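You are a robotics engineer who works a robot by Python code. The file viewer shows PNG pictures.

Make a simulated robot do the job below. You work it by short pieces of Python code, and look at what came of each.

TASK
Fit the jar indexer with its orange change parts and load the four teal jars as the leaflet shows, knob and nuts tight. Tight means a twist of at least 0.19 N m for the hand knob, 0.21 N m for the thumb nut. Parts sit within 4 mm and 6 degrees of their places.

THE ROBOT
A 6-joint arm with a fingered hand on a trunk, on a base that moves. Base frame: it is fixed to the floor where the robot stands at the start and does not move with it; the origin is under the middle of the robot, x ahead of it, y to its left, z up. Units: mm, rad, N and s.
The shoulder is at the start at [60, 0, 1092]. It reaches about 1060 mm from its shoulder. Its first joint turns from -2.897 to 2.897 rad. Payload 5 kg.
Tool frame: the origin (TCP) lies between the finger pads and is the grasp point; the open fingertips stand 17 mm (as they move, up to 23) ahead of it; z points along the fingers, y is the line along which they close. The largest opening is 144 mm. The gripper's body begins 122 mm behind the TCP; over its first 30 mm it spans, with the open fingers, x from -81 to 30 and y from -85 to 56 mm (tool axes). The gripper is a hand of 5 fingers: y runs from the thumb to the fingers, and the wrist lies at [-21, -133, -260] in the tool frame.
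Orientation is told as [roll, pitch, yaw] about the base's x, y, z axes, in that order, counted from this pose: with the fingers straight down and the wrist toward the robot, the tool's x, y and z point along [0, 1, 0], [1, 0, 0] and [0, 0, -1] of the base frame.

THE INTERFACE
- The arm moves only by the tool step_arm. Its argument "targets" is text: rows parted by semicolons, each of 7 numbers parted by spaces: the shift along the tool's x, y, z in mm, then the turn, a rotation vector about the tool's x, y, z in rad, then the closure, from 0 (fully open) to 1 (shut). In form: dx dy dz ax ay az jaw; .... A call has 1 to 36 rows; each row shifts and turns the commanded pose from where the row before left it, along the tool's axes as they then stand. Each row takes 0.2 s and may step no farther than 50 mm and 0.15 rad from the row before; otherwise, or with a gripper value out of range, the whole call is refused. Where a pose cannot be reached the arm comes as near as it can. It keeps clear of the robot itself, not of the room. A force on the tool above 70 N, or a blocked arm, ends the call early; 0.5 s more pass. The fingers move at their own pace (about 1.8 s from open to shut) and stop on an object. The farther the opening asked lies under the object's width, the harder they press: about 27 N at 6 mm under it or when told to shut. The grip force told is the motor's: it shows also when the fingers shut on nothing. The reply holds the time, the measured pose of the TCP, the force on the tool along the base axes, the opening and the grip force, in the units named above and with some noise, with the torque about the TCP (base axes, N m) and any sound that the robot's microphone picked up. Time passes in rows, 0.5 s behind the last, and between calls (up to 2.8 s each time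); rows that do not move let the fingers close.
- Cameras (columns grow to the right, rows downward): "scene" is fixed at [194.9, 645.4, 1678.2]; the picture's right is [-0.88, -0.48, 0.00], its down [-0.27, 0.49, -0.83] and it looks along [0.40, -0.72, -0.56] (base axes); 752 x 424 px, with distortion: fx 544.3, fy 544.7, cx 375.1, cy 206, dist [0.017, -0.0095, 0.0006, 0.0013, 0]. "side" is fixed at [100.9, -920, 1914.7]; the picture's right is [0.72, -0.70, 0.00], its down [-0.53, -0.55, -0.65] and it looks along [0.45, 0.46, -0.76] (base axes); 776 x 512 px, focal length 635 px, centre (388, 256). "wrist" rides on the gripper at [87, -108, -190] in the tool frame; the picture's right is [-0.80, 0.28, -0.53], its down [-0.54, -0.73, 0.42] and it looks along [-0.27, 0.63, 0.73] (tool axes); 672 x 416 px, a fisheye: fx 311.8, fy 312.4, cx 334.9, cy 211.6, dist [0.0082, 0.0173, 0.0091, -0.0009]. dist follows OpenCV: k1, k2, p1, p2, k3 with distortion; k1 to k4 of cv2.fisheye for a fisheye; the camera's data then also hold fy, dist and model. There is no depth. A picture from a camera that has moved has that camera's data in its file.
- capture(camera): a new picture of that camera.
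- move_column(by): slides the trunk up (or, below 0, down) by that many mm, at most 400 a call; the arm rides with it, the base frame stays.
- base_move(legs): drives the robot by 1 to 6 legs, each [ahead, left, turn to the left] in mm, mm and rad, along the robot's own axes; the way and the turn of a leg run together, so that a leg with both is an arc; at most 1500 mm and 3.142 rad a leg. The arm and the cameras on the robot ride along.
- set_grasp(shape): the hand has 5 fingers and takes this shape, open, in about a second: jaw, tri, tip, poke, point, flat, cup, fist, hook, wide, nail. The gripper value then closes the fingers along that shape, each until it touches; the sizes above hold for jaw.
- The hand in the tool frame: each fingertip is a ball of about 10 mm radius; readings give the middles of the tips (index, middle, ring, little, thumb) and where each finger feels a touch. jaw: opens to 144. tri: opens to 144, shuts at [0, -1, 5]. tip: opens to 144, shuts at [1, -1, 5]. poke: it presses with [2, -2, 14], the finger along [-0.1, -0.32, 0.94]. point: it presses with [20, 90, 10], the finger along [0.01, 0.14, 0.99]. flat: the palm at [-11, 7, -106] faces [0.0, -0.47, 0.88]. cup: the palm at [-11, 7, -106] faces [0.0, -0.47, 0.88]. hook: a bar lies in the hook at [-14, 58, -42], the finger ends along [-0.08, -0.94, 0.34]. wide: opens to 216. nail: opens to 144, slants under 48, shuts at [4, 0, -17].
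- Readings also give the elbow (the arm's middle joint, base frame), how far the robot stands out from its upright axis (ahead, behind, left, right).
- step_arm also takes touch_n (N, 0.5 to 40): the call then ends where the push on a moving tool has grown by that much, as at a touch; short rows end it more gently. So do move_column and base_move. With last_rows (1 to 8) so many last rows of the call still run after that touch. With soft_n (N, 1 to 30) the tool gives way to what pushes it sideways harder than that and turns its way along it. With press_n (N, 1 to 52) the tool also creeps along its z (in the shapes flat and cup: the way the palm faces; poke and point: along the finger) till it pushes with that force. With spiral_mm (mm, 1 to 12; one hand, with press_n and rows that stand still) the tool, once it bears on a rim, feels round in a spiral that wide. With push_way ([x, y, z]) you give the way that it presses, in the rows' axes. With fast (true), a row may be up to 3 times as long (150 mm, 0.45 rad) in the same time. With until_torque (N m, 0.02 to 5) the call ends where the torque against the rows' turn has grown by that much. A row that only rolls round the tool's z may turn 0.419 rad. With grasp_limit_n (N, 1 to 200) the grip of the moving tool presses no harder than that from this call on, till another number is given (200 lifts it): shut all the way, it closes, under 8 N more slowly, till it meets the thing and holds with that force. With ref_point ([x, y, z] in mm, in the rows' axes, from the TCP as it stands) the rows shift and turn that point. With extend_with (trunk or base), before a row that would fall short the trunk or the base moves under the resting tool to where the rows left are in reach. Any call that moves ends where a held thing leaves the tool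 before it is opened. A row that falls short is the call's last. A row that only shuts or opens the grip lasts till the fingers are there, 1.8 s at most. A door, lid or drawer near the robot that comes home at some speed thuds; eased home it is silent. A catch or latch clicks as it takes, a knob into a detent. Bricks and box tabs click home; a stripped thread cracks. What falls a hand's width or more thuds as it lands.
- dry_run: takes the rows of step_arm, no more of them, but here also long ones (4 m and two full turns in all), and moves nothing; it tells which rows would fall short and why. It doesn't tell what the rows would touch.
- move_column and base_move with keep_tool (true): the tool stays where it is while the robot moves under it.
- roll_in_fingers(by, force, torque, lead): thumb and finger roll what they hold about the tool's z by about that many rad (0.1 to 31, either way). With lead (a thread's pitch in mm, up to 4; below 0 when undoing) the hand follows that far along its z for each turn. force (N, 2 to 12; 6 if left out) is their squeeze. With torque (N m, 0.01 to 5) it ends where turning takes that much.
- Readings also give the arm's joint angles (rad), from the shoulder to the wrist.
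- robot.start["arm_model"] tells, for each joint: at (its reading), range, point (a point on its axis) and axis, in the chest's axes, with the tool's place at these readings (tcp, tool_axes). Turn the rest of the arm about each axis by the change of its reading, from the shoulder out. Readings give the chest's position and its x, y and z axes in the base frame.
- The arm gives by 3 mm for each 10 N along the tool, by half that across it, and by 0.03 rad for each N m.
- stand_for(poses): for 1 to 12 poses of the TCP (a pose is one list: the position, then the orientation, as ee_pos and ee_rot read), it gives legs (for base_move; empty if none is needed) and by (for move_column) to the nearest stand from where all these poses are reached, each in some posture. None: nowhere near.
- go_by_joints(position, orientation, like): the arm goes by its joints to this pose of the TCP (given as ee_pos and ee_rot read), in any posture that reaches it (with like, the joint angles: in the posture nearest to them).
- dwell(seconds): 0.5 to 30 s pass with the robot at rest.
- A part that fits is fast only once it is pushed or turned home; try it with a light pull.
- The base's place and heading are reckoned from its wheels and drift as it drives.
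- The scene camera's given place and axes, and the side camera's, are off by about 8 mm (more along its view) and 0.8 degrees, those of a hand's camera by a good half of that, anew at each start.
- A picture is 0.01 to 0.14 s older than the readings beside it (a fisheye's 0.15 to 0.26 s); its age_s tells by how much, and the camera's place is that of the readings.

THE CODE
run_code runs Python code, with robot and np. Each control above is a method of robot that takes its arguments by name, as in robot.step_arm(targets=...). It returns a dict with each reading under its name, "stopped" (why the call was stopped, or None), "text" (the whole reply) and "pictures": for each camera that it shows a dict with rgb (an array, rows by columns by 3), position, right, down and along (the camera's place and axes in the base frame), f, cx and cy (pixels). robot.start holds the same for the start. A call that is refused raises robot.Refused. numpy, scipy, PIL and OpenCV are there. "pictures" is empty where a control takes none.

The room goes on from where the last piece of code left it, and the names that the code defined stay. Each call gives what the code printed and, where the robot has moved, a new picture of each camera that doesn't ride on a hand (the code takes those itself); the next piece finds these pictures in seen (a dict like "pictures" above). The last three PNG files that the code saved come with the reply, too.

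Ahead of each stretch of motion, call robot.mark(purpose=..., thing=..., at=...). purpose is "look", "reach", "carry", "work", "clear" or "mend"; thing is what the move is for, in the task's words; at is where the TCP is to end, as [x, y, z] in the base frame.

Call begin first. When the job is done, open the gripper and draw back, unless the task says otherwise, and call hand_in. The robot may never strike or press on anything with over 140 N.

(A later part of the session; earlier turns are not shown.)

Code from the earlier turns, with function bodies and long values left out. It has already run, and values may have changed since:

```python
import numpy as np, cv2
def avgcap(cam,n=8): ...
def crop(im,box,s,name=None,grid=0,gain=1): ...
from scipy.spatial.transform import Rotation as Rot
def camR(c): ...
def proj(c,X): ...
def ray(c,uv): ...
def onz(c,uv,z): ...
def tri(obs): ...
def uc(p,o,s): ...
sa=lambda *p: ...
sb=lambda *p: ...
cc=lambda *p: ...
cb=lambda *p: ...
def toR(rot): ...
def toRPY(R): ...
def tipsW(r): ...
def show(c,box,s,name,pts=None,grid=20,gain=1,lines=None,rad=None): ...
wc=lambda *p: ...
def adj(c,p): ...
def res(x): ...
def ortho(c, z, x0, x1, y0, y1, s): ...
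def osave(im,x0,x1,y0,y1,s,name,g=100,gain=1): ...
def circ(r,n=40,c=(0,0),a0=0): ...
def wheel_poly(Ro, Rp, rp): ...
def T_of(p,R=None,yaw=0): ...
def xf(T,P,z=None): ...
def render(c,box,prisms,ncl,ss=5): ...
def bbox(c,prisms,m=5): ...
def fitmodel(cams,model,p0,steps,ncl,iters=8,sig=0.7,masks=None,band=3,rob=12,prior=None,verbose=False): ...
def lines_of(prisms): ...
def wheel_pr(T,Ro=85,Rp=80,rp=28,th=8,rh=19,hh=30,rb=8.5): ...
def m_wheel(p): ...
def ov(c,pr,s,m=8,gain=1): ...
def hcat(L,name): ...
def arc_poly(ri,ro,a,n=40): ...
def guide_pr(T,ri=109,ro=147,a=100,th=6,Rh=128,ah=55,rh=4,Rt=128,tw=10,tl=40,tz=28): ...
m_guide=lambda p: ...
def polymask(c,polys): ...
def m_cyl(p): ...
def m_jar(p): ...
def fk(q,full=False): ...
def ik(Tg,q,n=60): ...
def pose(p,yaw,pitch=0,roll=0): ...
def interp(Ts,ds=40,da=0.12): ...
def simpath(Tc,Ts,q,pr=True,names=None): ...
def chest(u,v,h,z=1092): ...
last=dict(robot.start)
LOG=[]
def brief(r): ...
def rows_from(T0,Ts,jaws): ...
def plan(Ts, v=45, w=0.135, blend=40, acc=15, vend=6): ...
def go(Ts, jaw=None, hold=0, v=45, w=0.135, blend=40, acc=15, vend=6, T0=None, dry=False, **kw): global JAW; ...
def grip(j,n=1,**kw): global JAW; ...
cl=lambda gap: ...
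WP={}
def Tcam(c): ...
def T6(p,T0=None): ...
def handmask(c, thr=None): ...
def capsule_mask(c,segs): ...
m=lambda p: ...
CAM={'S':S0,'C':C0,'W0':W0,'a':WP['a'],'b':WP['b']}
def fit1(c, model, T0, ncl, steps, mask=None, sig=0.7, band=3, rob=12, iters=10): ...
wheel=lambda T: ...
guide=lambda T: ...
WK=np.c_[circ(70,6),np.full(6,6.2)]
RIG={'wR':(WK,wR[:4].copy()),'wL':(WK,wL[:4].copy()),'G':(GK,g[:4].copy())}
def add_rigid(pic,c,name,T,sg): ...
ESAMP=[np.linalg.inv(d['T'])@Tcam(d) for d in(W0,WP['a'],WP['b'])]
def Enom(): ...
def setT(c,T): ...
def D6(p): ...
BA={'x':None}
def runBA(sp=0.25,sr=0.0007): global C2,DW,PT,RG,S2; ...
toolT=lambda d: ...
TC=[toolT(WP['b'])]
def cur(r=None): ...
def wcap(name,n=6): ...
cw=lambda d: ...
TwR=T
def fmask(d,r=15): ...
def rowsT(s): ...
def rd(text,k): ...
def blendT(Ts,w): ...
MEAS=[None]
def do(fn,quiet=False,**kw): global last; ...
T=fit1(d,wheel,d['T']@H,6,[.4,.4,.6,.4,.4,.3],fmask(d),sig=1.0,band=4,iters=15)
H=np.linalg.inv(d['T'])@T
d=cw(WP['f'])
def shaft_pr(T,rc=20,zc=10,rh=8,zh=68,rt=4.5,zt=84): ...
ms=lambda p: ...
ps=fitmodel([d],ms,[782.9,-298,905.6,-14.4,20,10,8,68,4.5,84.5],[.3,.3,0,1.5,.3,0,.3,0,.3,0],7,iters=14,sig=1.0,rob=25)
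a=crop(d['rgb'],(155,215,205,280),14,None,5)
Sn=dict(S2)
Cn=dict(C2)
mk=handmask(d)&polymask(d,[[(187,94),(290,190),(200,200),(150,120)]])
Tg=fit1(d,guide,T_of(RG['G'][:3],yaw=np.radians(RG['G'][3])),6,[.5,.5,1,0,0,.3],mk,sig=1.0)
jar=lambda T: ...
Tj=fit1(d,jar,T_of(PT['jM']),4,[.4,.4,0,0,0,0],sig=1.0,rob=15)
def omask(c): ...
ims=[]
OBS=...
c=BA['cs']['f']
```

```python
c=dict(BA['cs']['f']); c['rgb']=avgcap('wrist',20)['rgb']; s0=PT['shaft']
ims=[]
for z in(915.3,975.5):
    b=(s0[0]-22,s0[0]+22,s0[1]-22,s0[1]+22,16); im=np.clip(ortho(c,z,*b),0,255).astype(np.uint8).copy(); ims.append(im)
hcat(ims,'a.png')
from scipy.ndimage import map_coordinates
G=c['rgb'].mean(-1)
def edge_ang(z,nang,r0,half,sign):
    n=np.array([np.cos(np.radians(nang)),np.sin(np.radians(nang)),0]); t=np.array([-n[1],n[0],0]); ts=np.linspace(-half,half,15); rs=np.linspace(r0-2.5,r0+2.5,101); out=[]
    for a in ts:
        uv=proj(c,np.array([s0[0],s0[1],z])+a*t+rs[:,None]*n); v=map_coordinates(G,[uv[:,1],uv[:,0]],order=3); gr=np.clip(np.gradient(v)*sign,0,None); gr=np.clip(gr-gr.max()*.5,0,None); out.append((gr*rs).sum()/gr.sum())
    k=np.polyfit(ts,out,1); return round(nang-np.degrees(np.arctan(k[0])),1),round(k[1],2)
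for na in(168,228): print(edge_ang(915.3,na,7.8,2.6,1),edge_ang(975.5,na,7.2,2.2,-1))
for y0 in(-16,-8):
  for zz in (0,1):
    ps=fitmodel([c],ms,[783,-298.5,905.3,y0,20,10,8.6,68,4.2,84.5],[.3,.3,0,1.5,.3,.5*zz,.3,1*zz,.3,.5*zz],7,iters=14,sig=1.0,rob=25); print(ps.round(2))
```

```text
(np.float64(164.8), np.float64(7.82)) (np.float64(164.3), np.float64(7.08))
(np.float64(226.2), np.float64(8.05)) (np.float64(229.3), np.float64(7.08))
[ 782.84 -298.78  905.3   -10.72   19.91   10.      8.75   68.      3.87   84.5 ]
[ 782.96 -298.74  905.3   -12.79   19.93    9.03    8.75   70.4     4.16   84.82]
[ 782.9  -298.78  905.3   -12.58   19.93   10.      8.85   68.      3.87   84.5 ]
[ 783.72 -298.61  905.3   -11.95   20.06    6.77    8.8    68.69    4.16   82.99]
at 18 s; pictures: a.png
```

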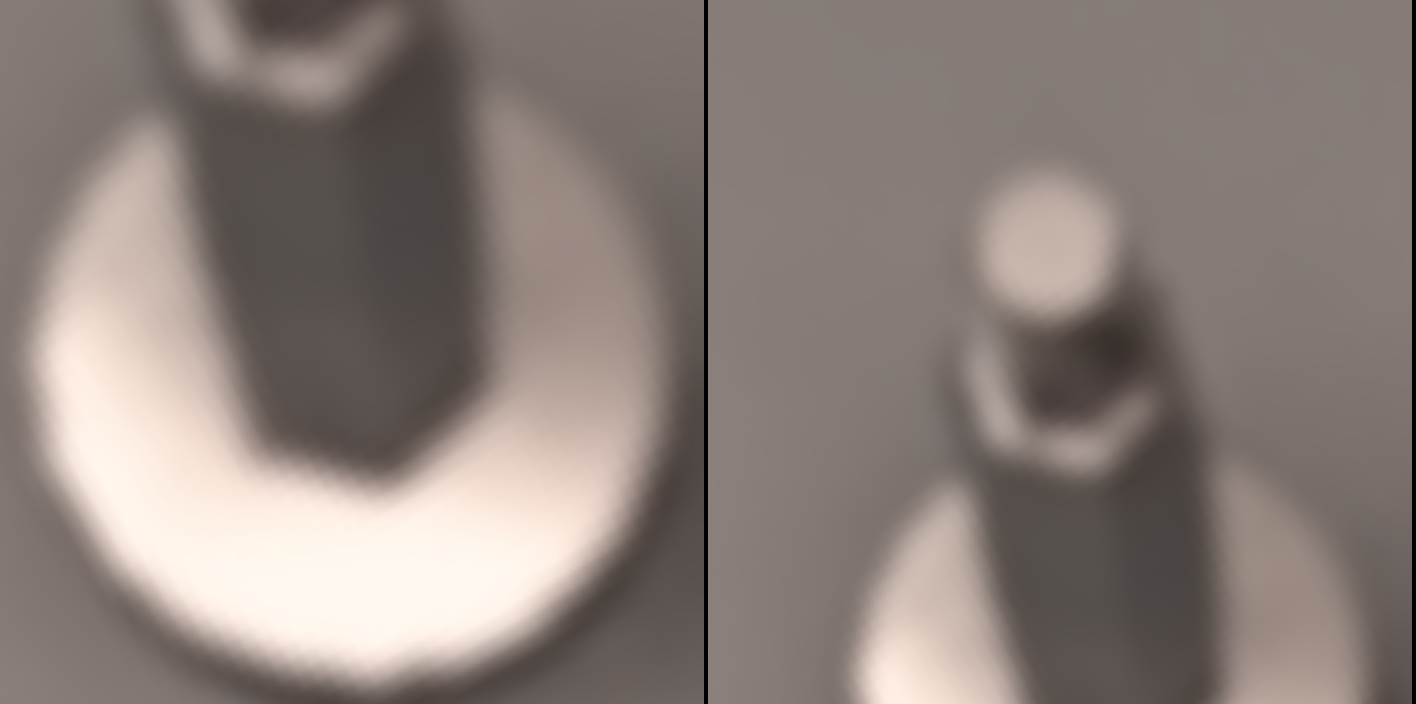

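```python
Twh=T.copy(); Twh[:3,3]=RG['wH'][:3]; Twh[:3,:3]=Rot.from_euler('xyz',[.3,-.25,45.8],degrees=True).as_matrix()
HW=np.linalg.inv(cur())@Twh
tgt=lambda z,dx=0,dy=0:T_of([PT['shaft'][0]+dx,PT['shaft'][1]+dy,z],yaw=np.radians(45.5))@np.linalg.inv(HW)
go([tgt(1007,0,-8),tgt(995)],v=30,acc=12,vend=4,blend=12,hold=1)
d=cw(wcap('g'))
def fixed(n=8):
    a=dict(S2); a['rgb']=avgcap('side',n)['rgb']; b=dict(C2); b['rgb']=avgcap('scene',n)['rgb']; return a,b
Sn,Cn=fixed()
T=cur()@HW
mw=lambda p:wheel(T_of(T[:3,3]+p[:3],Rot.from_euler('z',p[3],degrees=True).as_matrix()@T[:3,:3]))
p=fitmodel([Sn,Cn],mw,[0,0,0,0],[.5,.5,.5,.3],6,masks=[omask(Sn),omask(Cn)]); print('fixed cams: wheel - shaft',T[:3,3]+p[:3]-PT['shaft'],p)
hcat([ov(Sn,mw(p),7),ov(Cn,mw(p),8,m=20)],'a.png')
Tq=fit1(d,wheel,T,6,[.4,.4,.6,.4,.4,.3],fmask(d),sig=1.0,band=4); print('wrist',Tq[:3,3]-PT['shaft'],np.degrees(Rot.from_matrix(Tq[:3,:3]).as_euler('xyz')))
show(d,(150,60,450,416),3,'b.png',np.array([PT[k] for k in('shaft','studL','studLb','studR','studRb',('G',0),('G',1))]),lines=lines_of(wheel(Tq)))
```

```text
time_s 20.2 | ee_pos [778.4, -299.6, 1017.7] | ee_rot [-0.007, -0.001, -0.06] | ft_force [0.1, -0.4, -0.6] | wrist_torque [0.0, 0.01, 0.04] | finger_gap 34.6 | gripper_force 26.7 | stopped None
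    fingertips: [[13.7, 25.8, 5.1], [-12.6, 25.6, 4.8], [-35.6, -7.5, -93.5], [-52.6, -9.0, -99.2], [0.4, -24.6, 3.1]]
    touch: [[8.4, 20.0, 5.2], [-9.1, 20.5, 5.0], -, -, [0.4, -17.7, 3.8]]
    joints allow a turn about the tool's z of: [4.014, -1.745]
    meas [ 777.9 -299.  1017.2] [-0.4   0.03 -3.44] cmd [ 779.5 -299.1 1018.3] [-0.39 -0.04 -3.5 ]
fixed cams: wheel - shaft [-1.43598769 -0.94825608  3.5630869 ] [-0.89325066 -0.95738719 -1.25141672  0.06076515]
wrist [-2.78991878  0.28038565  2.98146266] [ 0.52792834  0.14402824 45.65663331]
at 20 s; pictures: scene, side, w.png, a.png, b.png
```

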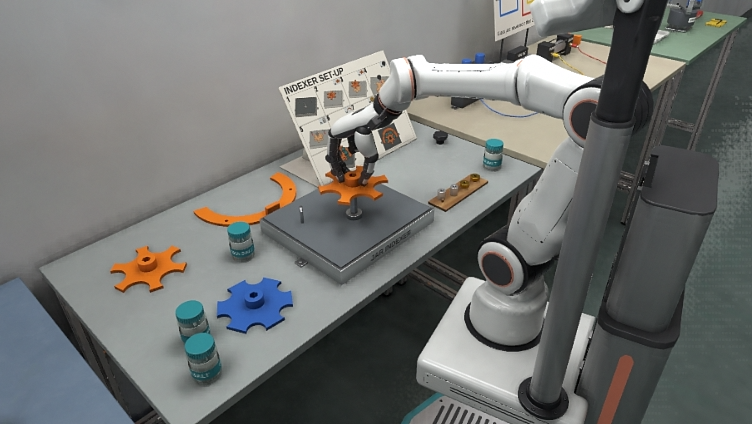

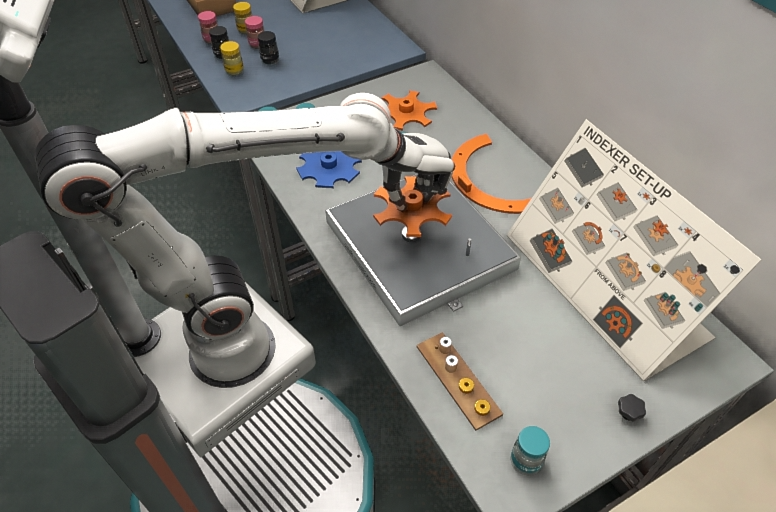

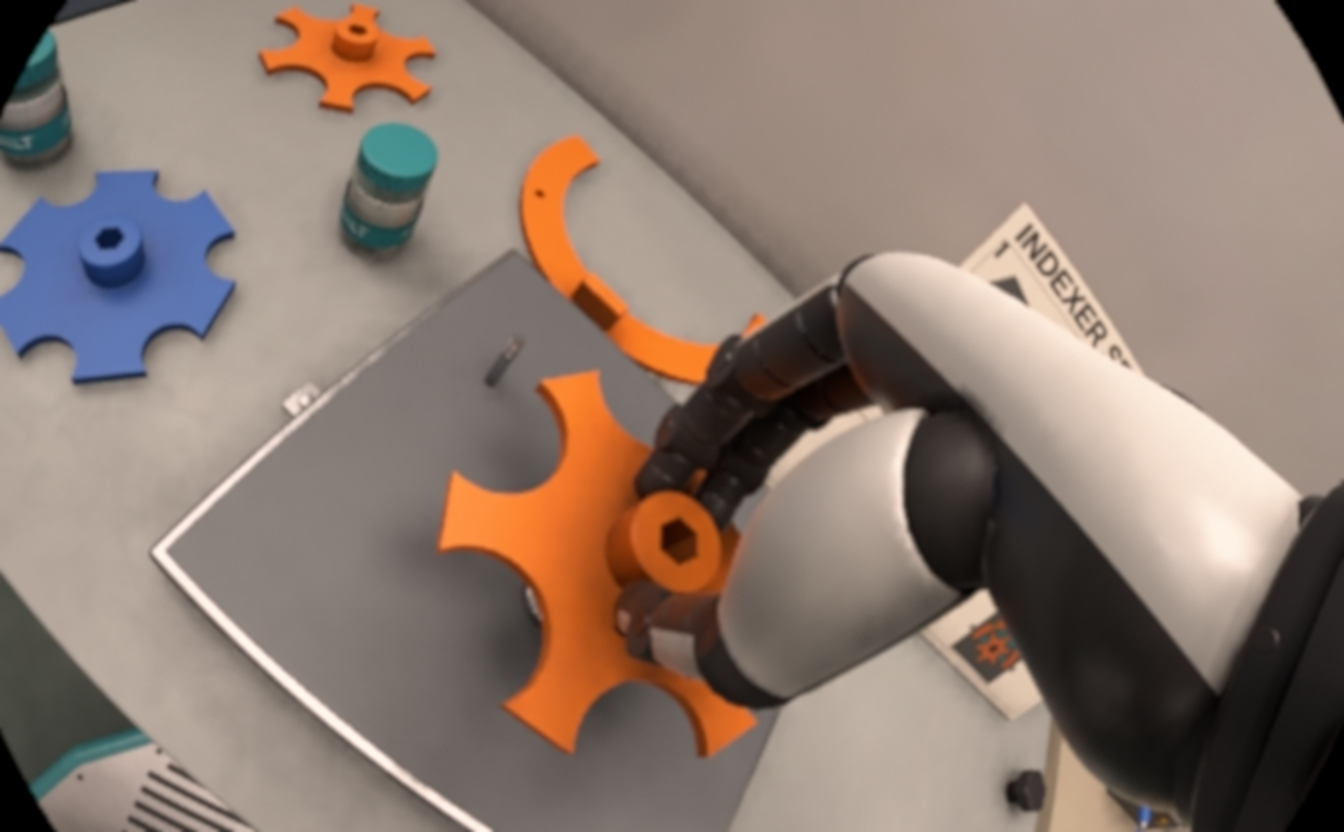

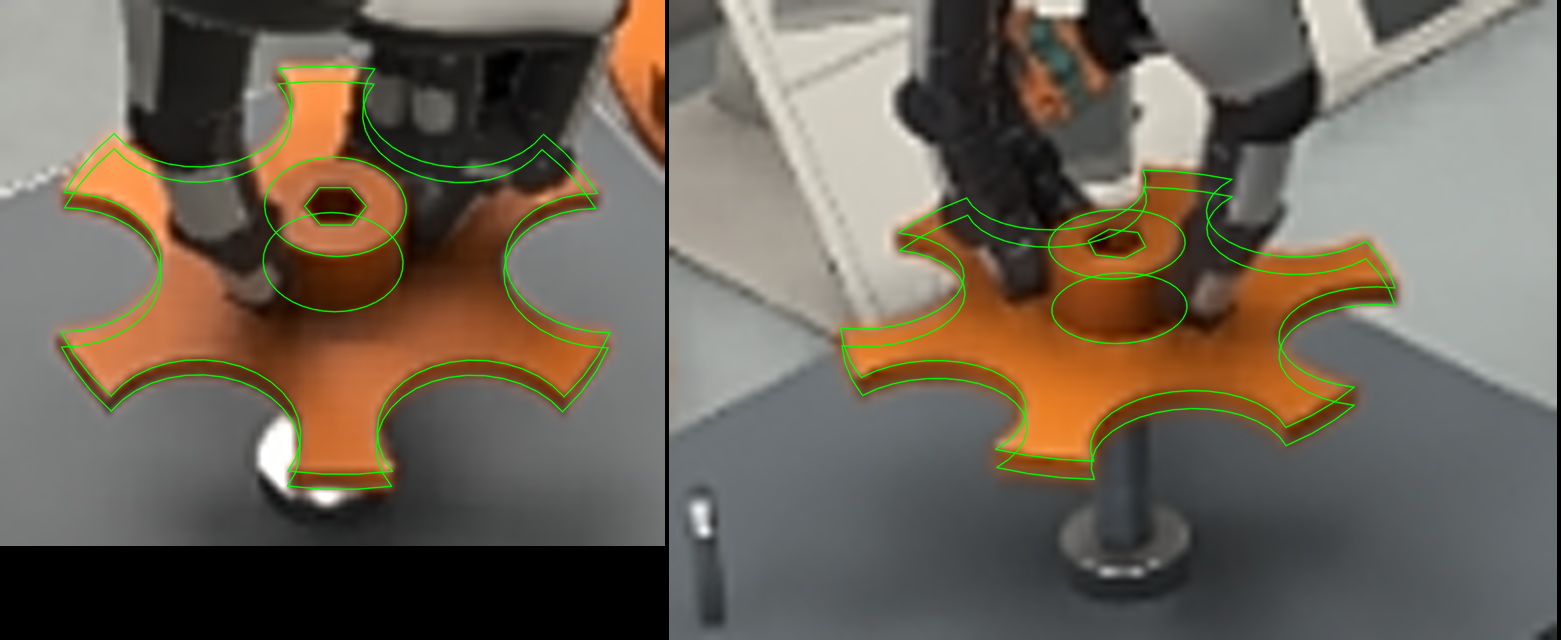

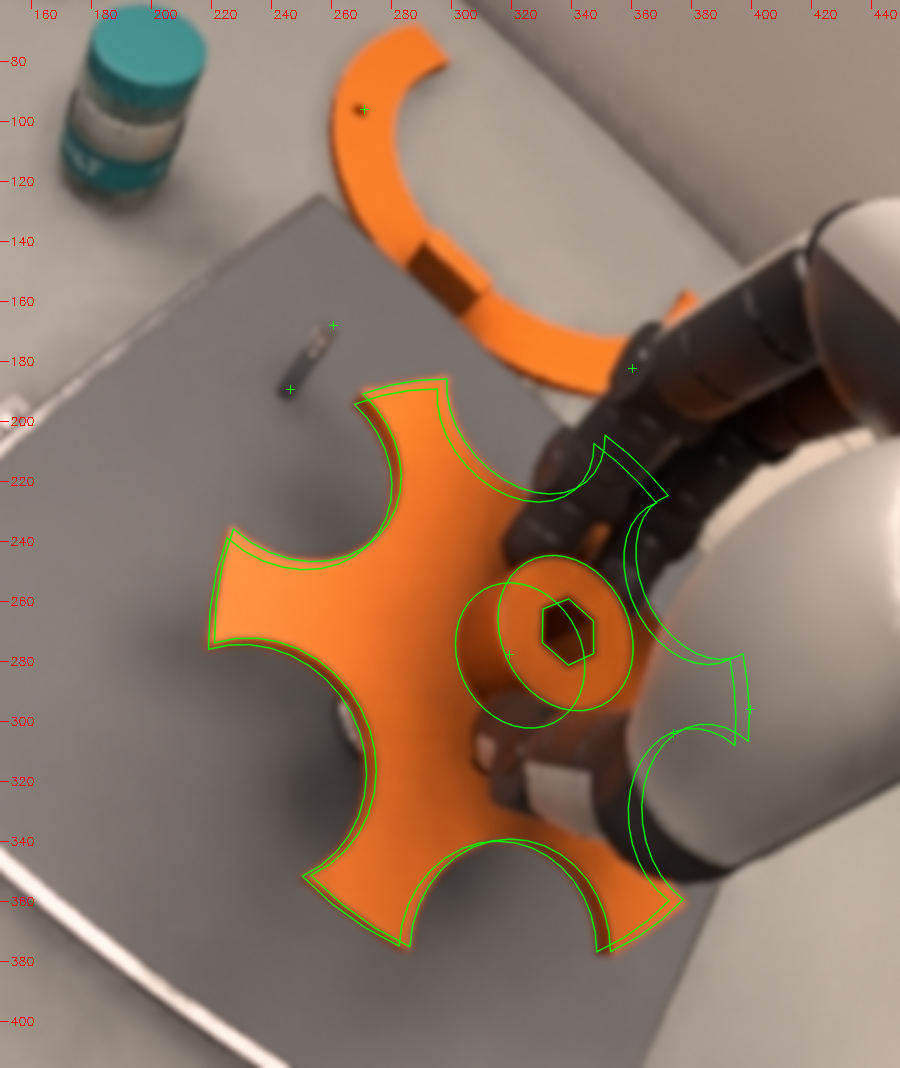

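```python
def shifted(T,d): T=T.copy(); T[:3,3]+=d; return T
A=cur()
go([shifted(A,[1.4,.9,-5]),shifted(A,[1.4,.9,-82])],v=5,acc=3,vend=3,blend=2,touch_n=8)
def wheelcheck(T):
    Sn,Cn=fixed()
    mw=lambda p:wheel(T_of(T[:3,3]+p[:3],Rot.from_euler('z',p[3],degrees=True).as_matrix()@T[:3,:3]))
    p=fitmodel([Sn,Cn],mw,[0,0,0,0],[.5,.5,.5,.3],6,masks=[omask(Sn),omask(Cn)]); print('fixed cams: wheel - shaft',(T[:3,3]+p[:3]-PT['shaft']).round(2),'z',(T[2,3]+p[2]).round(1),'yaw',(np.degrees(Rot.from_matrix(T[:3,:3]).as_euler('xyz'))[2]+p[3]).round(2))
    hcat([ov(Sn,mw(p),7),ov(Cn,mw(p),8,m=20)],'a.png'); return T[:3,3]+p[:3]
wheelcheck(cur()@HW); wcap('h');
```

```text
time_s 24.4 | ee_pos [779.8, -299.0, 941.9] | ee_rot [-0.005, 0.0, -0.059] | ft_force [-1.2, -1.0, 2.0] | wrist_torque [0.03, 0.04, 0.02] | finger_gap 34.4 | gripper_force 26.8 | stopped stopped in row 18: the force on the tool changed by as much as was asked; the commanded pose now lies on the row's line, as far along as the tool got
    fingertips: [[11.8, 26.4, 5.1], [-13.1, 26.2, 4.1], [-35.6, -7.5, -93.5], [-52.6, -9.0, -99.2], [0.2, -26.4, 3.1]]
    touch: [[8.5, 20.4, 4.6], [-9.4, 19.8, 3.4], -, -, [1.1, -18.3, 4.3]]
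    joints allow a turn about the tool's z of: [0.0, 0.0]
    stopped in row 18: the force on the tool changed by as much as was asked; the commanded pose now lies on the row's line, as far along as the tool got
    meas [ 779.9 -298.8  942.5] [-0.31  0.04 -3.4 ] cmd [ 779.9 -298.8  942.5] [-0.31  0.04 -3.4 ]
fixed cams: wheel - shaft [ -0.18  -0.72 -71.8 ] z 918.0 yaw 45.07
at 24 s; pictures: scene, side, a.png, w.png
```

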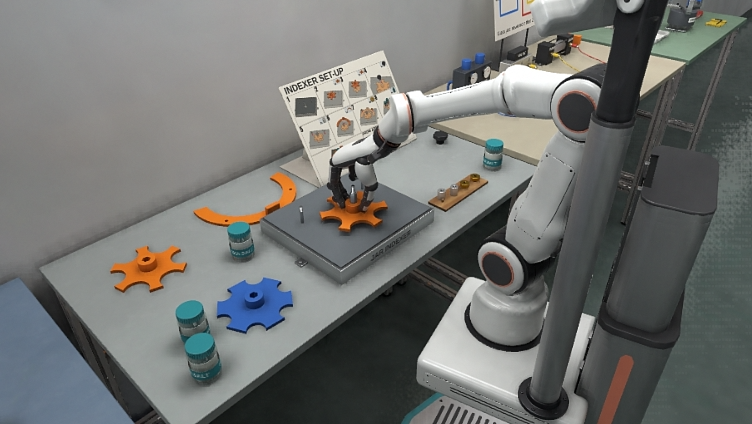

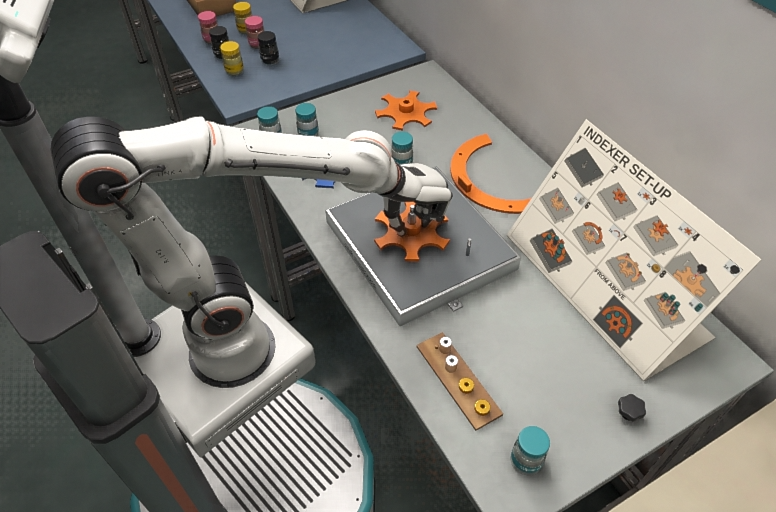

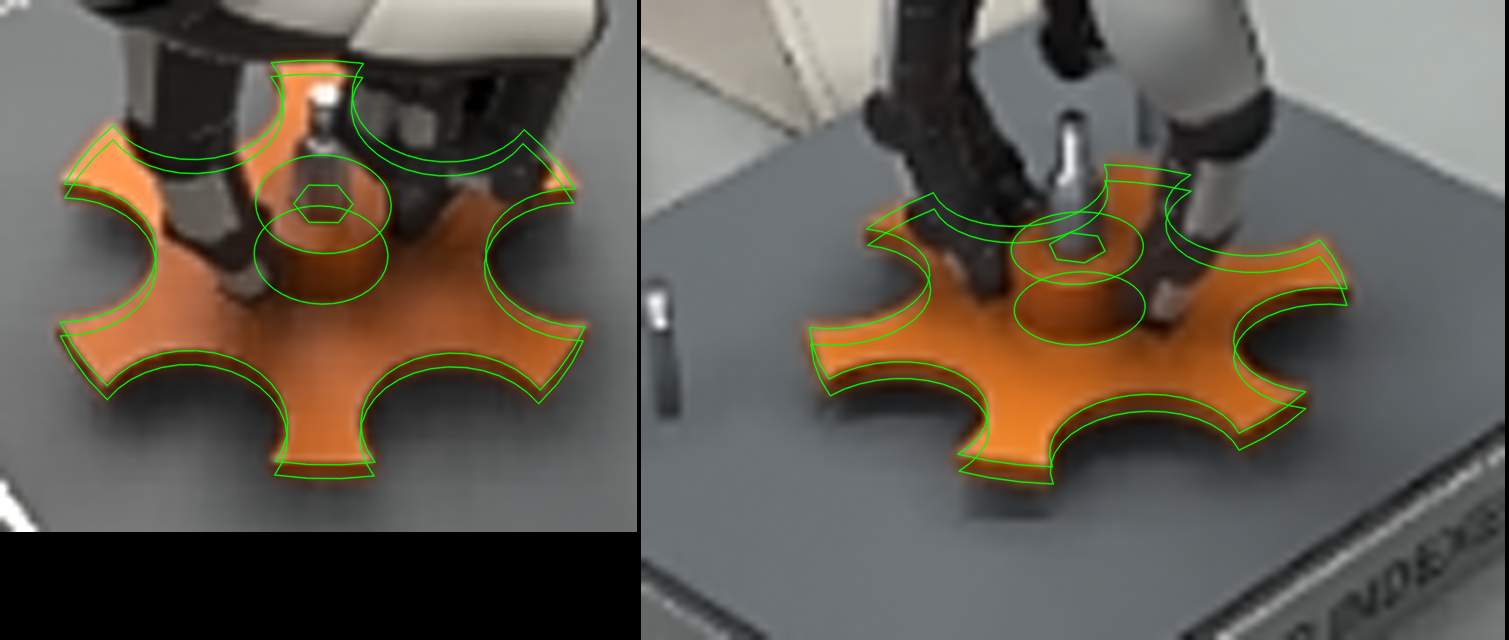

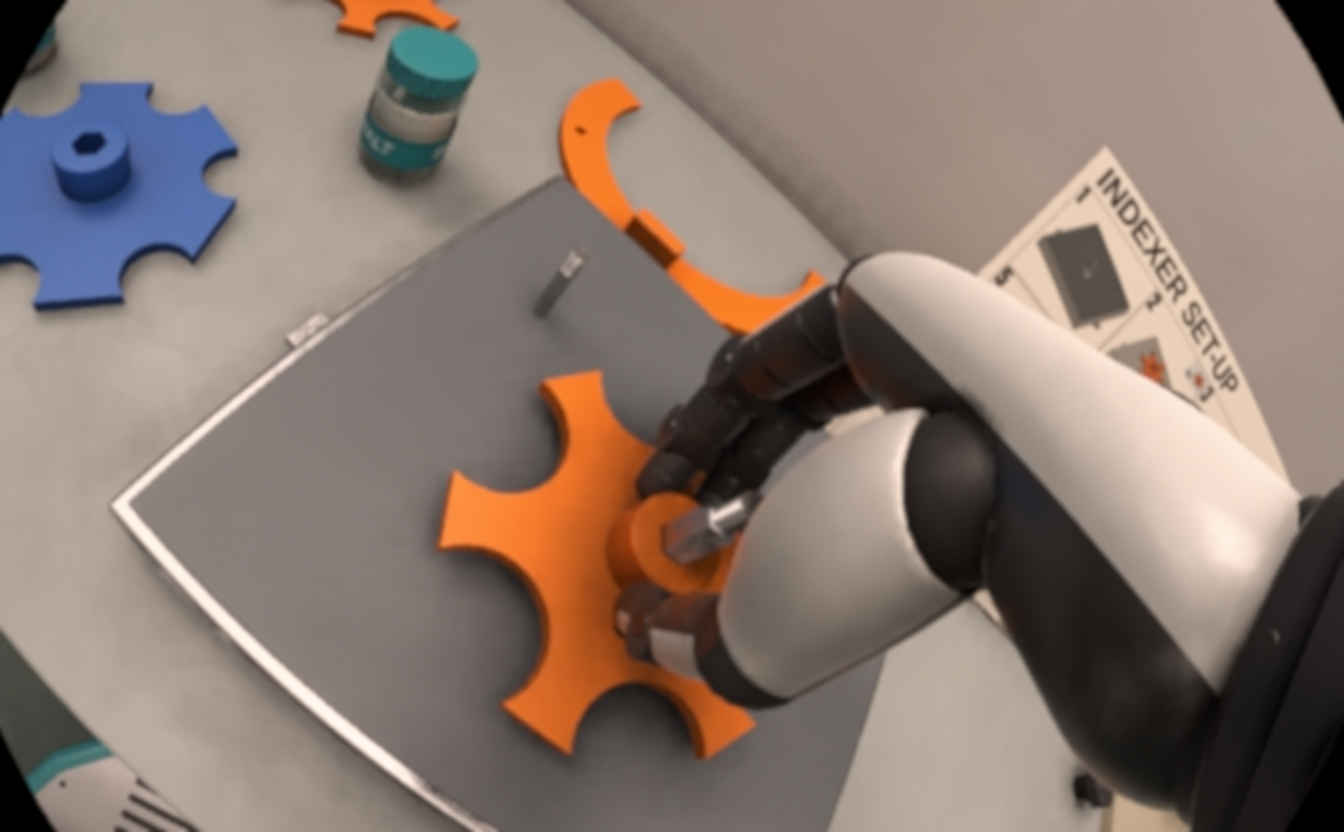

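```python
robot.mark(purpose='clear',thing='first orange star wheel',at=[780,-299,1015])
grip(cl(64))
A=cur(); W2=RG['wL'][:3]
robot.mark(purpose='reach',thing='second orange star wheel',at=[1124,53.5,885])
go([shifted(A,[0,0,95]),pose([W2[0]-25,W2[1]-25,1020],-10),pose([W2[0]-2,W2[1],935],-10)],v=45,blend=35,hold=1)
wheelcheck(T_of([783,-298.5,918],yaw=np.radians(45.2)))
d=cw(wcap('i'))
T=fit1(d,wheel,T_of(W2,yaw=np.radians(28.9)),6,[.4,.4,.6,.4,.4,.3],fmask(d),sig=1.0,band=4,iters=15)
H=np.linalg.inv(d['T'])@T; print(T[:3,3],'via cmd',(cur()@H)[:3,3],np.degrees(Rot.from_matrix(T[:3,:3]).as_euler('xyz')), 'in tool',H[:3,3])
hcat([ov(d,wheel(T),4)],'b.png')
```

```text
time_s 26.1 | ee_pos [782.6, -299.5, 942.5] | ee_rot [-0.005, -0.002, -0.059] | ft_force [-0.9, 0.0, 0.5] | wrist_torque [0.02, -0.01, 0.01] | finger_gap 64.2 | gripper_force 0.0 | stopped None
    mean force: [-0.55, 0.06, 1.59]
    fingertips: [[12.8, 40.4, 4.7], [-12.0, 41.3, 5.0], [-34.4, -10.1, -79.6], [-52.3, -12.2, -89.7], [-0.2, -43.6, 4.1]]
    touch: [[17.8, 41.8, 17.0], -, -, -, -]
    joints allow a turn about the tool's z of: [0.0, 0.0]
    meas [ 781.2 -299.7  942.4] [-0.27 -0.12 -3.41] cmd [ 780.2 -299.1  942.5] [-0.3   0.   -3.41]
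time_s 30.5 | ee_pos [1123.5, 52.6, 931.9] | ee_rot [-0.004, 0.0, -0.173] | ft_force [0.5, 1.0, -0.6] | wrist_torque [0.02, -0.04, 0.03] | finger_gap 63.9 | gripper_force 0.1 | stopped None
    fingertips: [[12.1, 42.1, 6.7], [-11.8, 41.6, 6.4], [-35.0, -10.5, -79.6], [-51.6, -11.9, -87.5], [-0.2, -43.6, 4.1]]
    joints allow a turn about the tool's z of: [0.524, -1.222]
    meas [1123.6   52.4  932.1] [-0.32 -0.05 -9.93] cmd [1123.8   53.1  934.3] [-0.08 -0.01 -9.98]
fixed cams: wheel - shaft [ -0.29  -0.54 -71.45] z 918.4 yaw 45.34
[1123.43278866   53.03761028  862.49885189] via cmd [1123.46748657   54.32869998  864.52552433] [ 0.01441434 -0.0593468  28.92644696] in tool [ 1.22008416 -0.58083017 69.75058397]
at 31 s; pictures: scene, side, a.png, w.png, b.png
```

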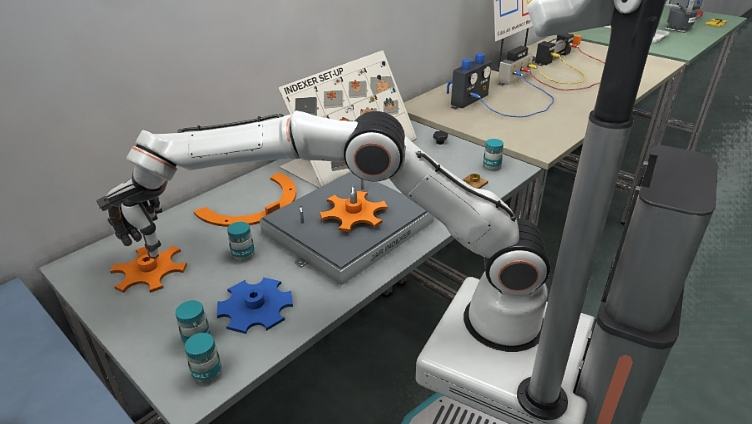

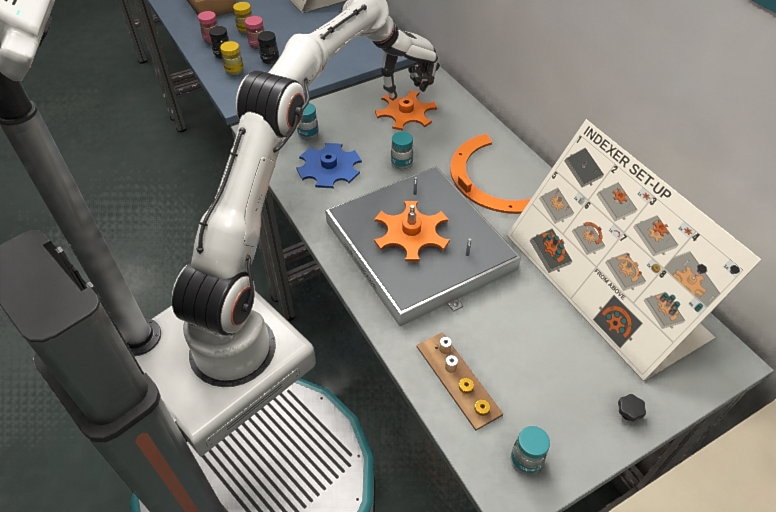

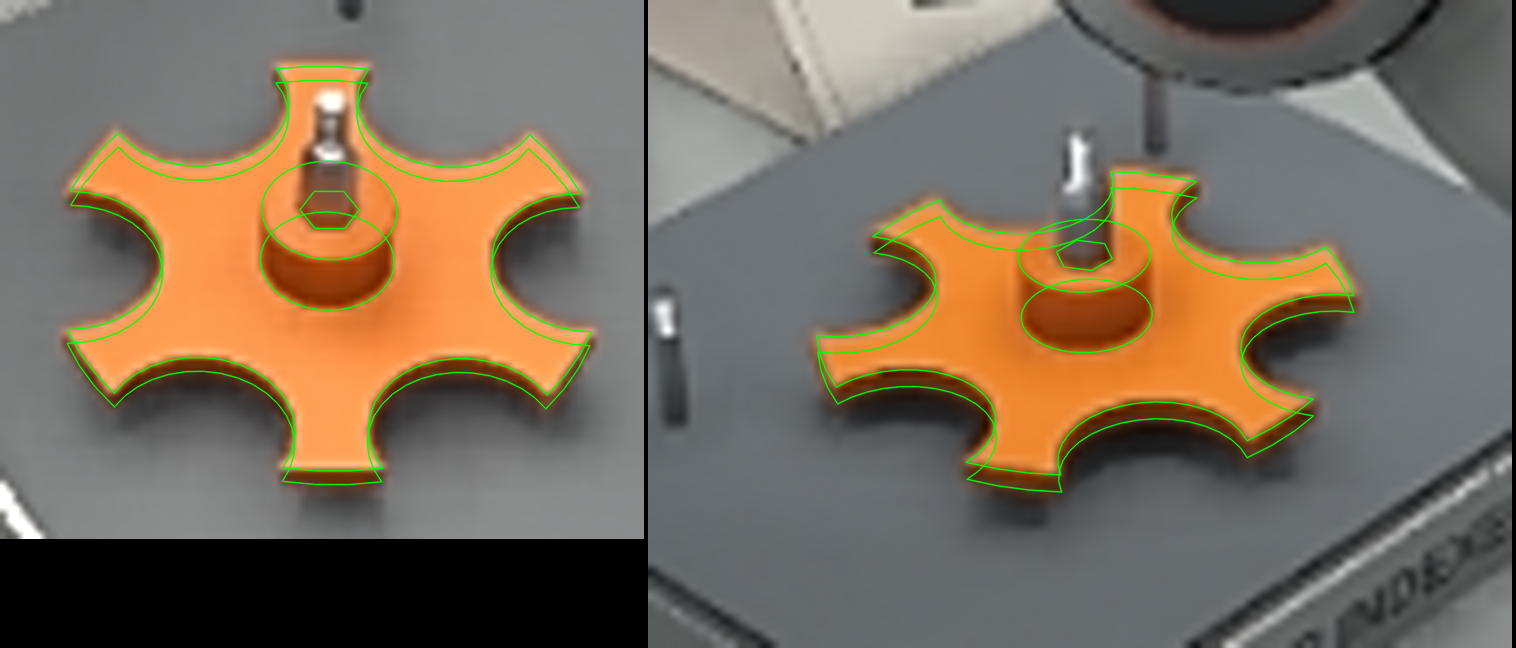

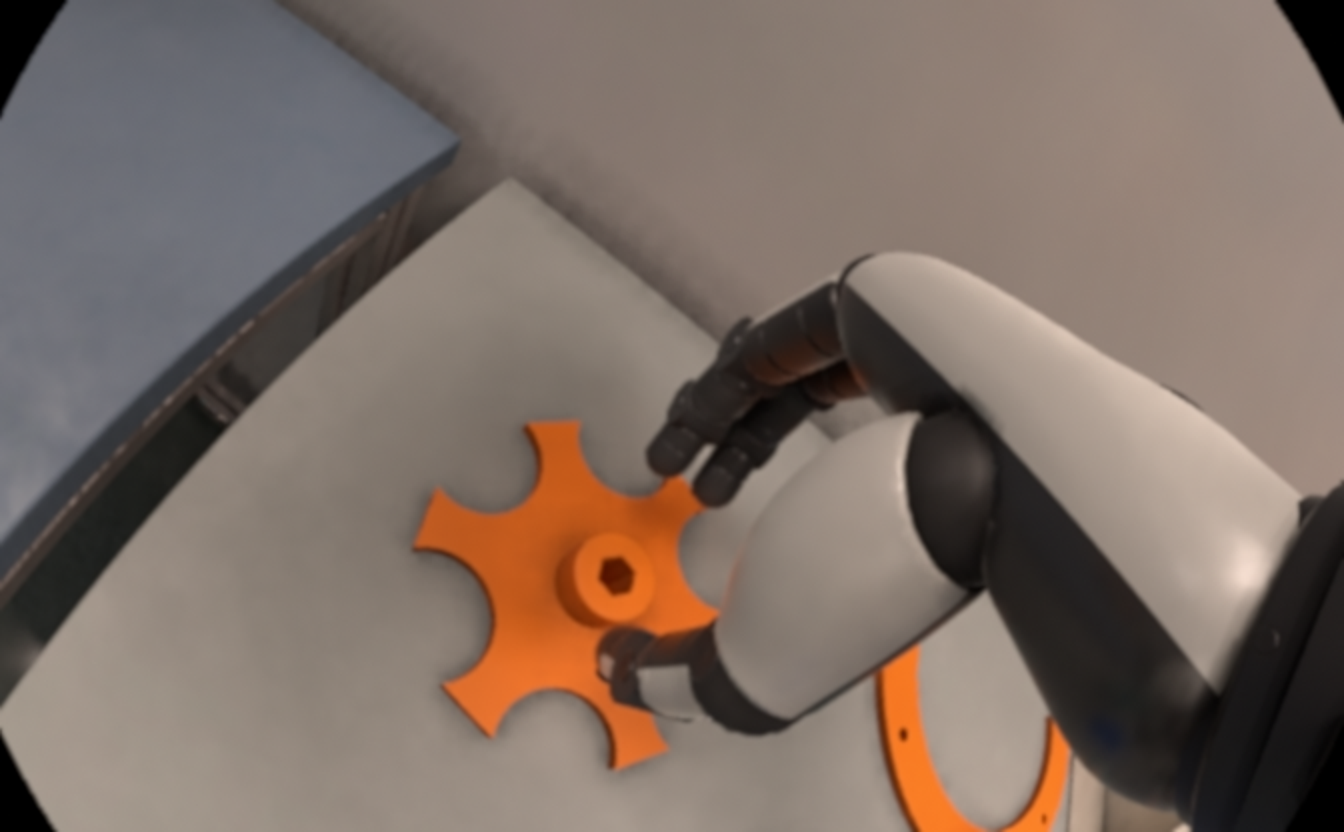

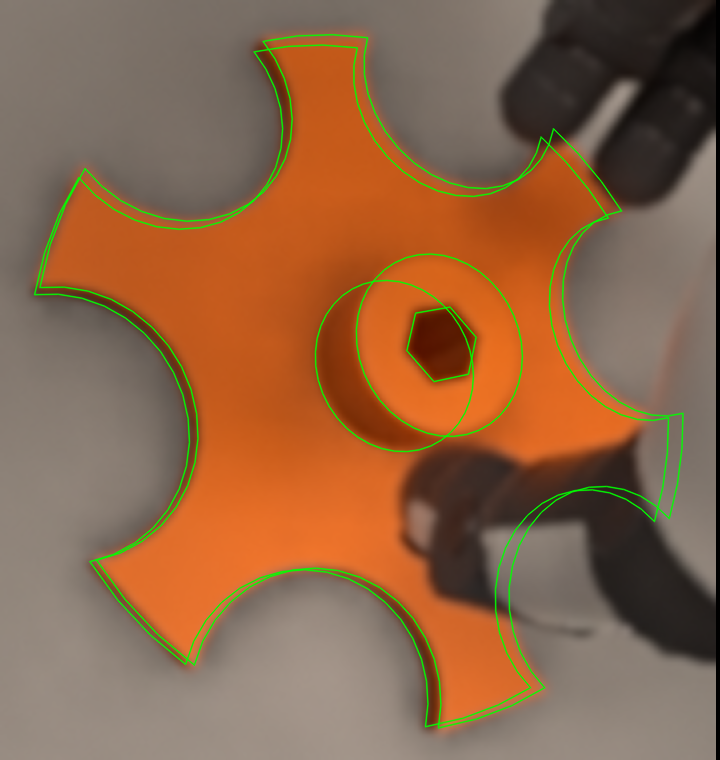

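```python
A=cur(); B=A@T_of([1.2,-2.6,44.0]); B[:3,:3]=toR([np.radians(.1),0,np.radians(-10)])
go([B],v=22,acc=10,vend=4,hold=1)
d=cw(wcap('j'))
T=fit1(d,wheel,T,6,[.4,.4,.6,.4,.4,.3],fmask(d),sig=1.0,band=4,iters=15)
H=np.linalg.inv(d['T'])@T; print('in tool',H[:3,3],H[:3,2])
if np.abs(H[:3,3]-[0,2,25.5]).max()<3:
    grip(cl(28),2)
    d=cw(wcap('k'))
    T=fit1(d,wheel,T,6,[.4,.4,.6,.4,.4,.3],fmask(d),sig=1.0,band=4,iters=15)
    H=np.linalg.inv(d['T'])@T; print('in tool',H[:3,3],H[:3,2],np.degrees(Rot.from_matrix(T[:3,:3]).as_euler('xyz')))
hcat([ov(d,wheel(T),4)],'b.png')
```

```text
time_s 32.1 | ee_pos [1122.4, 54.7, 889.1] | ee_rot [-0.004, 0.0, -0.173] | ft_force [0.3, 0.7, 0.1] | wrist_torque [-0.02, 0.03, -0.02] | finger_gap 63.9 | gripper_force 0.0 | stopped None
    fingertips: [[12.1, 42.1, 6.7], [-11.8, 41.6, 6.4], [-35.0, -10.5, -79.6], [-51.6, -11.9, -87.5], [-0.2, -43.6, 4.1]]
    joints allow a turn about the tool's z of: [0.698, -1.396]
    meas [1122.1   55.6  889.1] [-0.21 -0.04 -9.97] cmd [1121.6   54.9  890. ] [ 0.02 -0.01 -9.99]
in tool [-0.17786965  0.85961799 26.91715976] [-0.0156682   0.00859623 -0.99984029]
time_s 33.8 | ee_pos [1122.4, 54.7, 888.7] | ee_rot [-0.004, 0.0, -0.173] | ft_force [-0.5, 0.4, 0.0] | wrist_torque [0.01, -0.02, 0.0] | finger_gap 32.3 | gripper_force 23.9 | stopped None
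    mean force: [0.04, -0.05, 0.2]
    fingertips: [[13.3, 23.0, 5.6], [-12.9, 23.7, 4.3], [-35.2, -8.9, -89.3], [-51.9, -10.3, -96.2], [1.2, -27.8, 3.2]]
    touch: [[9.9, 16.9, 4.9], [-9.8, 17.2, 4.5], -, -, [0.4, -20.8, 2.5]]
    joints allow a turn about the tool's z of: [0.698, -1.396]
    meas [1122.1   55.6  888.7] [-0.22 -0.04 -9.95] cmd [1121.7   55.1  889.6] [-0.04 -0.02 -9.98]
in tool [-0.56144447 -0.1437605  27.24552502] [-0.00927413  0.00403824 -0.99994884] [ 0.34293205 -0.07301903 27.88562778]
at 34 s; pictures: scene, side, w.png, b.png
```

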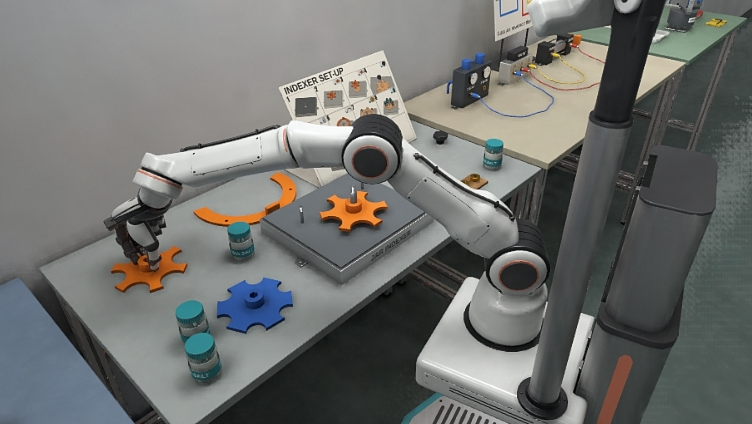

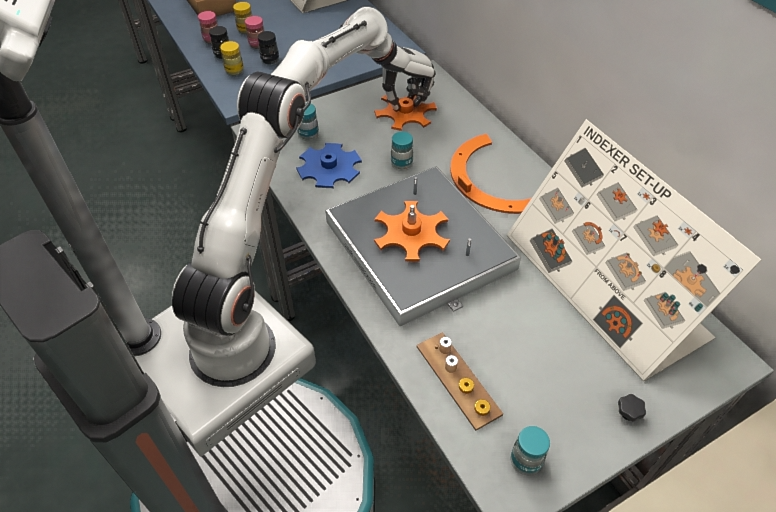

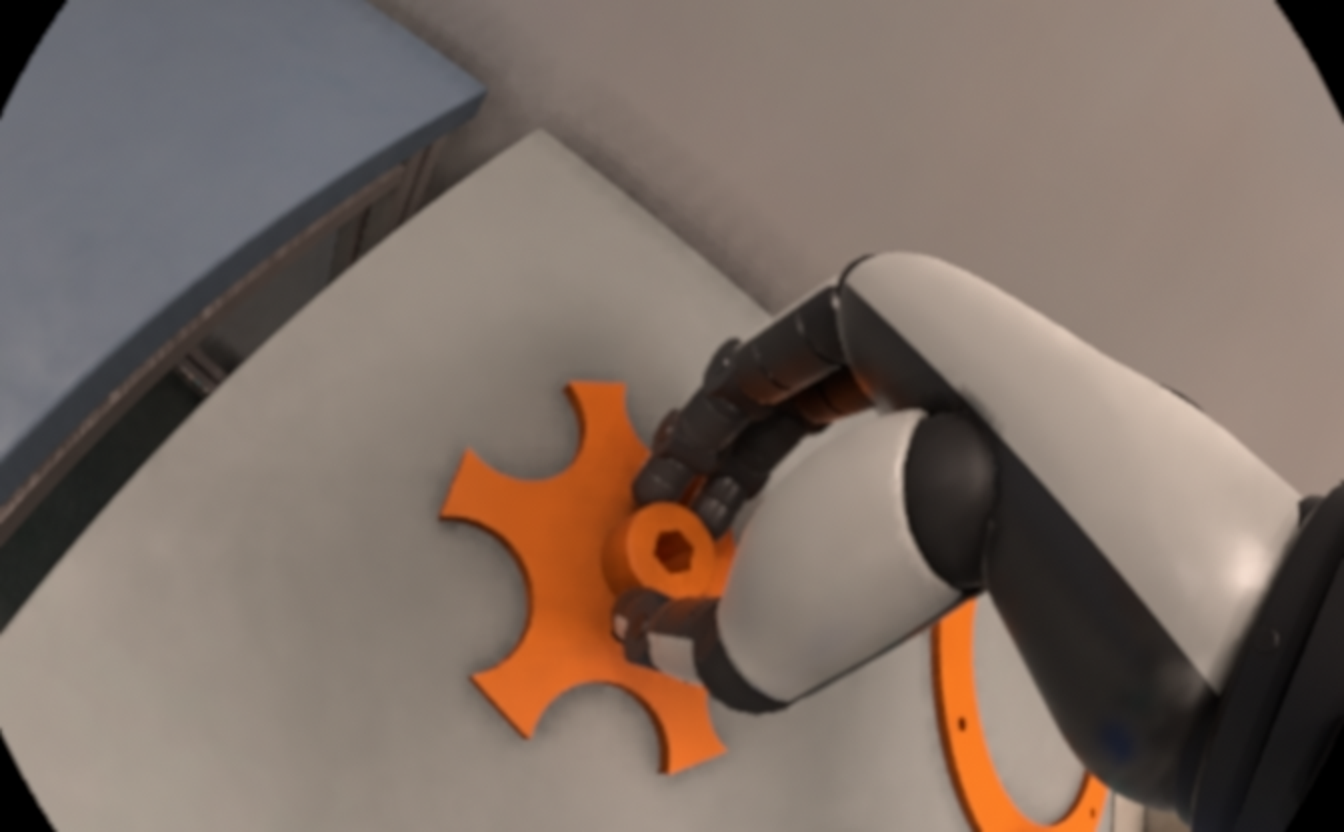

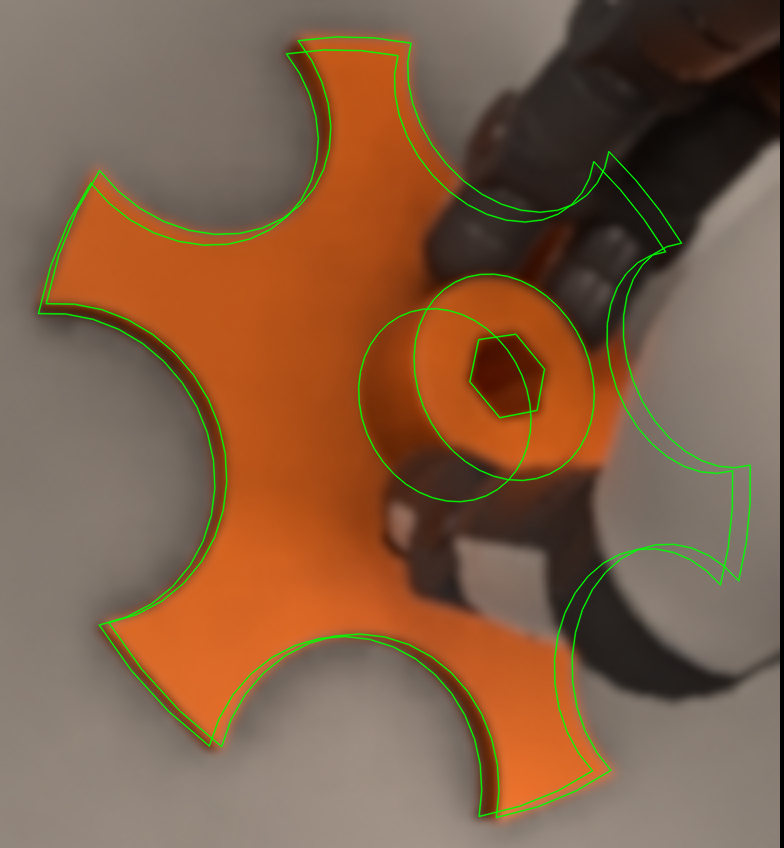

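```python
robot.mark(purpose='carry',thing='second orange star wheel',at=[783,-299,974])
HW=H.copy(); HW[:3,:3]=Rot.from_rotvec([0.002,0.004,0]).as_matrix()@HW[:3,:3]
print(HW[:3,2])
SHX=PT['shaft']+[-.25,-.55,0]
tgt=lambda z,dx=0,dy=0:T_of([SHX[0]+dx,SHX[1]+dy,z],yaw=np.radians(45.4))@np.linalg.inv(HW)
A=cur()
go([shifted(A,[0,0,95]),blendT([shifted(A,[0,0,155]),tgt(1015)],[3,1]),tgt(1012,8,8),tgt(996)],v=42,acc=12,vend=4,blend=[45,45,14],hold=1)
d=cw(wcap('l'))
T=fit1(d,wheel,d['T']@HW,6,[.4,.4,.6,.4,.4,.3],fmask(d),sig=1.0,band=4,iters=15)
H=np.linalg.inv(d['T'])@T; print('in tool',H[:3,3],H[:3,2],np.degrees(Rot.from_matrix(T[:3,:3]).as_euler('xyz')))
Sn,Cn=fixed(); T=cur()@H
mw=lambda p:wheel(T_of([783,-299,918.3],yaw=np.radians(45.3)))+[(a,b,c_,d_,e if e is None else e+5,f+5) for a,b,c_,d_,e,f in wheel(T_of(T[:3,3]+p[:3],Rot.from_euler('z',p[3],degrees=True).as_matrix()@T[:3,:3]))]
p=fitmodel([Sn,Cn],mw,[0,0,0,0],[.5,.5,.5,.3],11,masks=[omask(Sn),omask(Cn)]); print('fixed cams: wheel - shaft',(T[:3,3]+p[:3]-SHX).round(2),p)
hcat([ov(Sn,mw(p),7),ov(Cn,mw(p),8,m=10)],'a.png')
```

```text
[-0.01327382  0.00603809 -0.99989367]
time_s 38.7 | ee_pos [781.3, -299.3, 1023.1] | ee_rot [-0.011, -0.005, 0.127] | ft_force [0.5, 0.7, -0.5] | wrist_torque [-0.01, -0.04, -0.03] | finger_gap 31.9 | gripper_force 18.0 | stopped None
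    fingertips: [[13.1, 22.1, 6.0], [-12.9, 23.7, 4.3], [-36.8, -5.8, -93.1], [-53.1, -7.4, -99.7], [-0.7, -27.8, 3.2]]
    touch: [[7.9, 16.9, 5.8], [-10.4, 16.4, 5.4], -, -, [-0.3, -20.6, 4.5]]
    joints allow a turn about the tool's z of: [4.189, -1.571]
    meas [ 781.6 -299.4 1023. ] [-0.64 -0.32  7.28] cmd [ 782.3 -298.4 1023.2] [-0.73 -0.34  7.46]
in tool [-1.13497647  0.2668584  28.03070539] [ 0.00081216 -0.00545778 -0.99998478] [-0.95578332 -0.0937023  45.25285572]
fixed cams: wheel - shaft [ 0.35 -1.13  4.8 ] [ 0.12069213 -0.32026276 -0.5411428  -0.30801409]
at 39 s; pictures: scene, side, w.png, a.png
```

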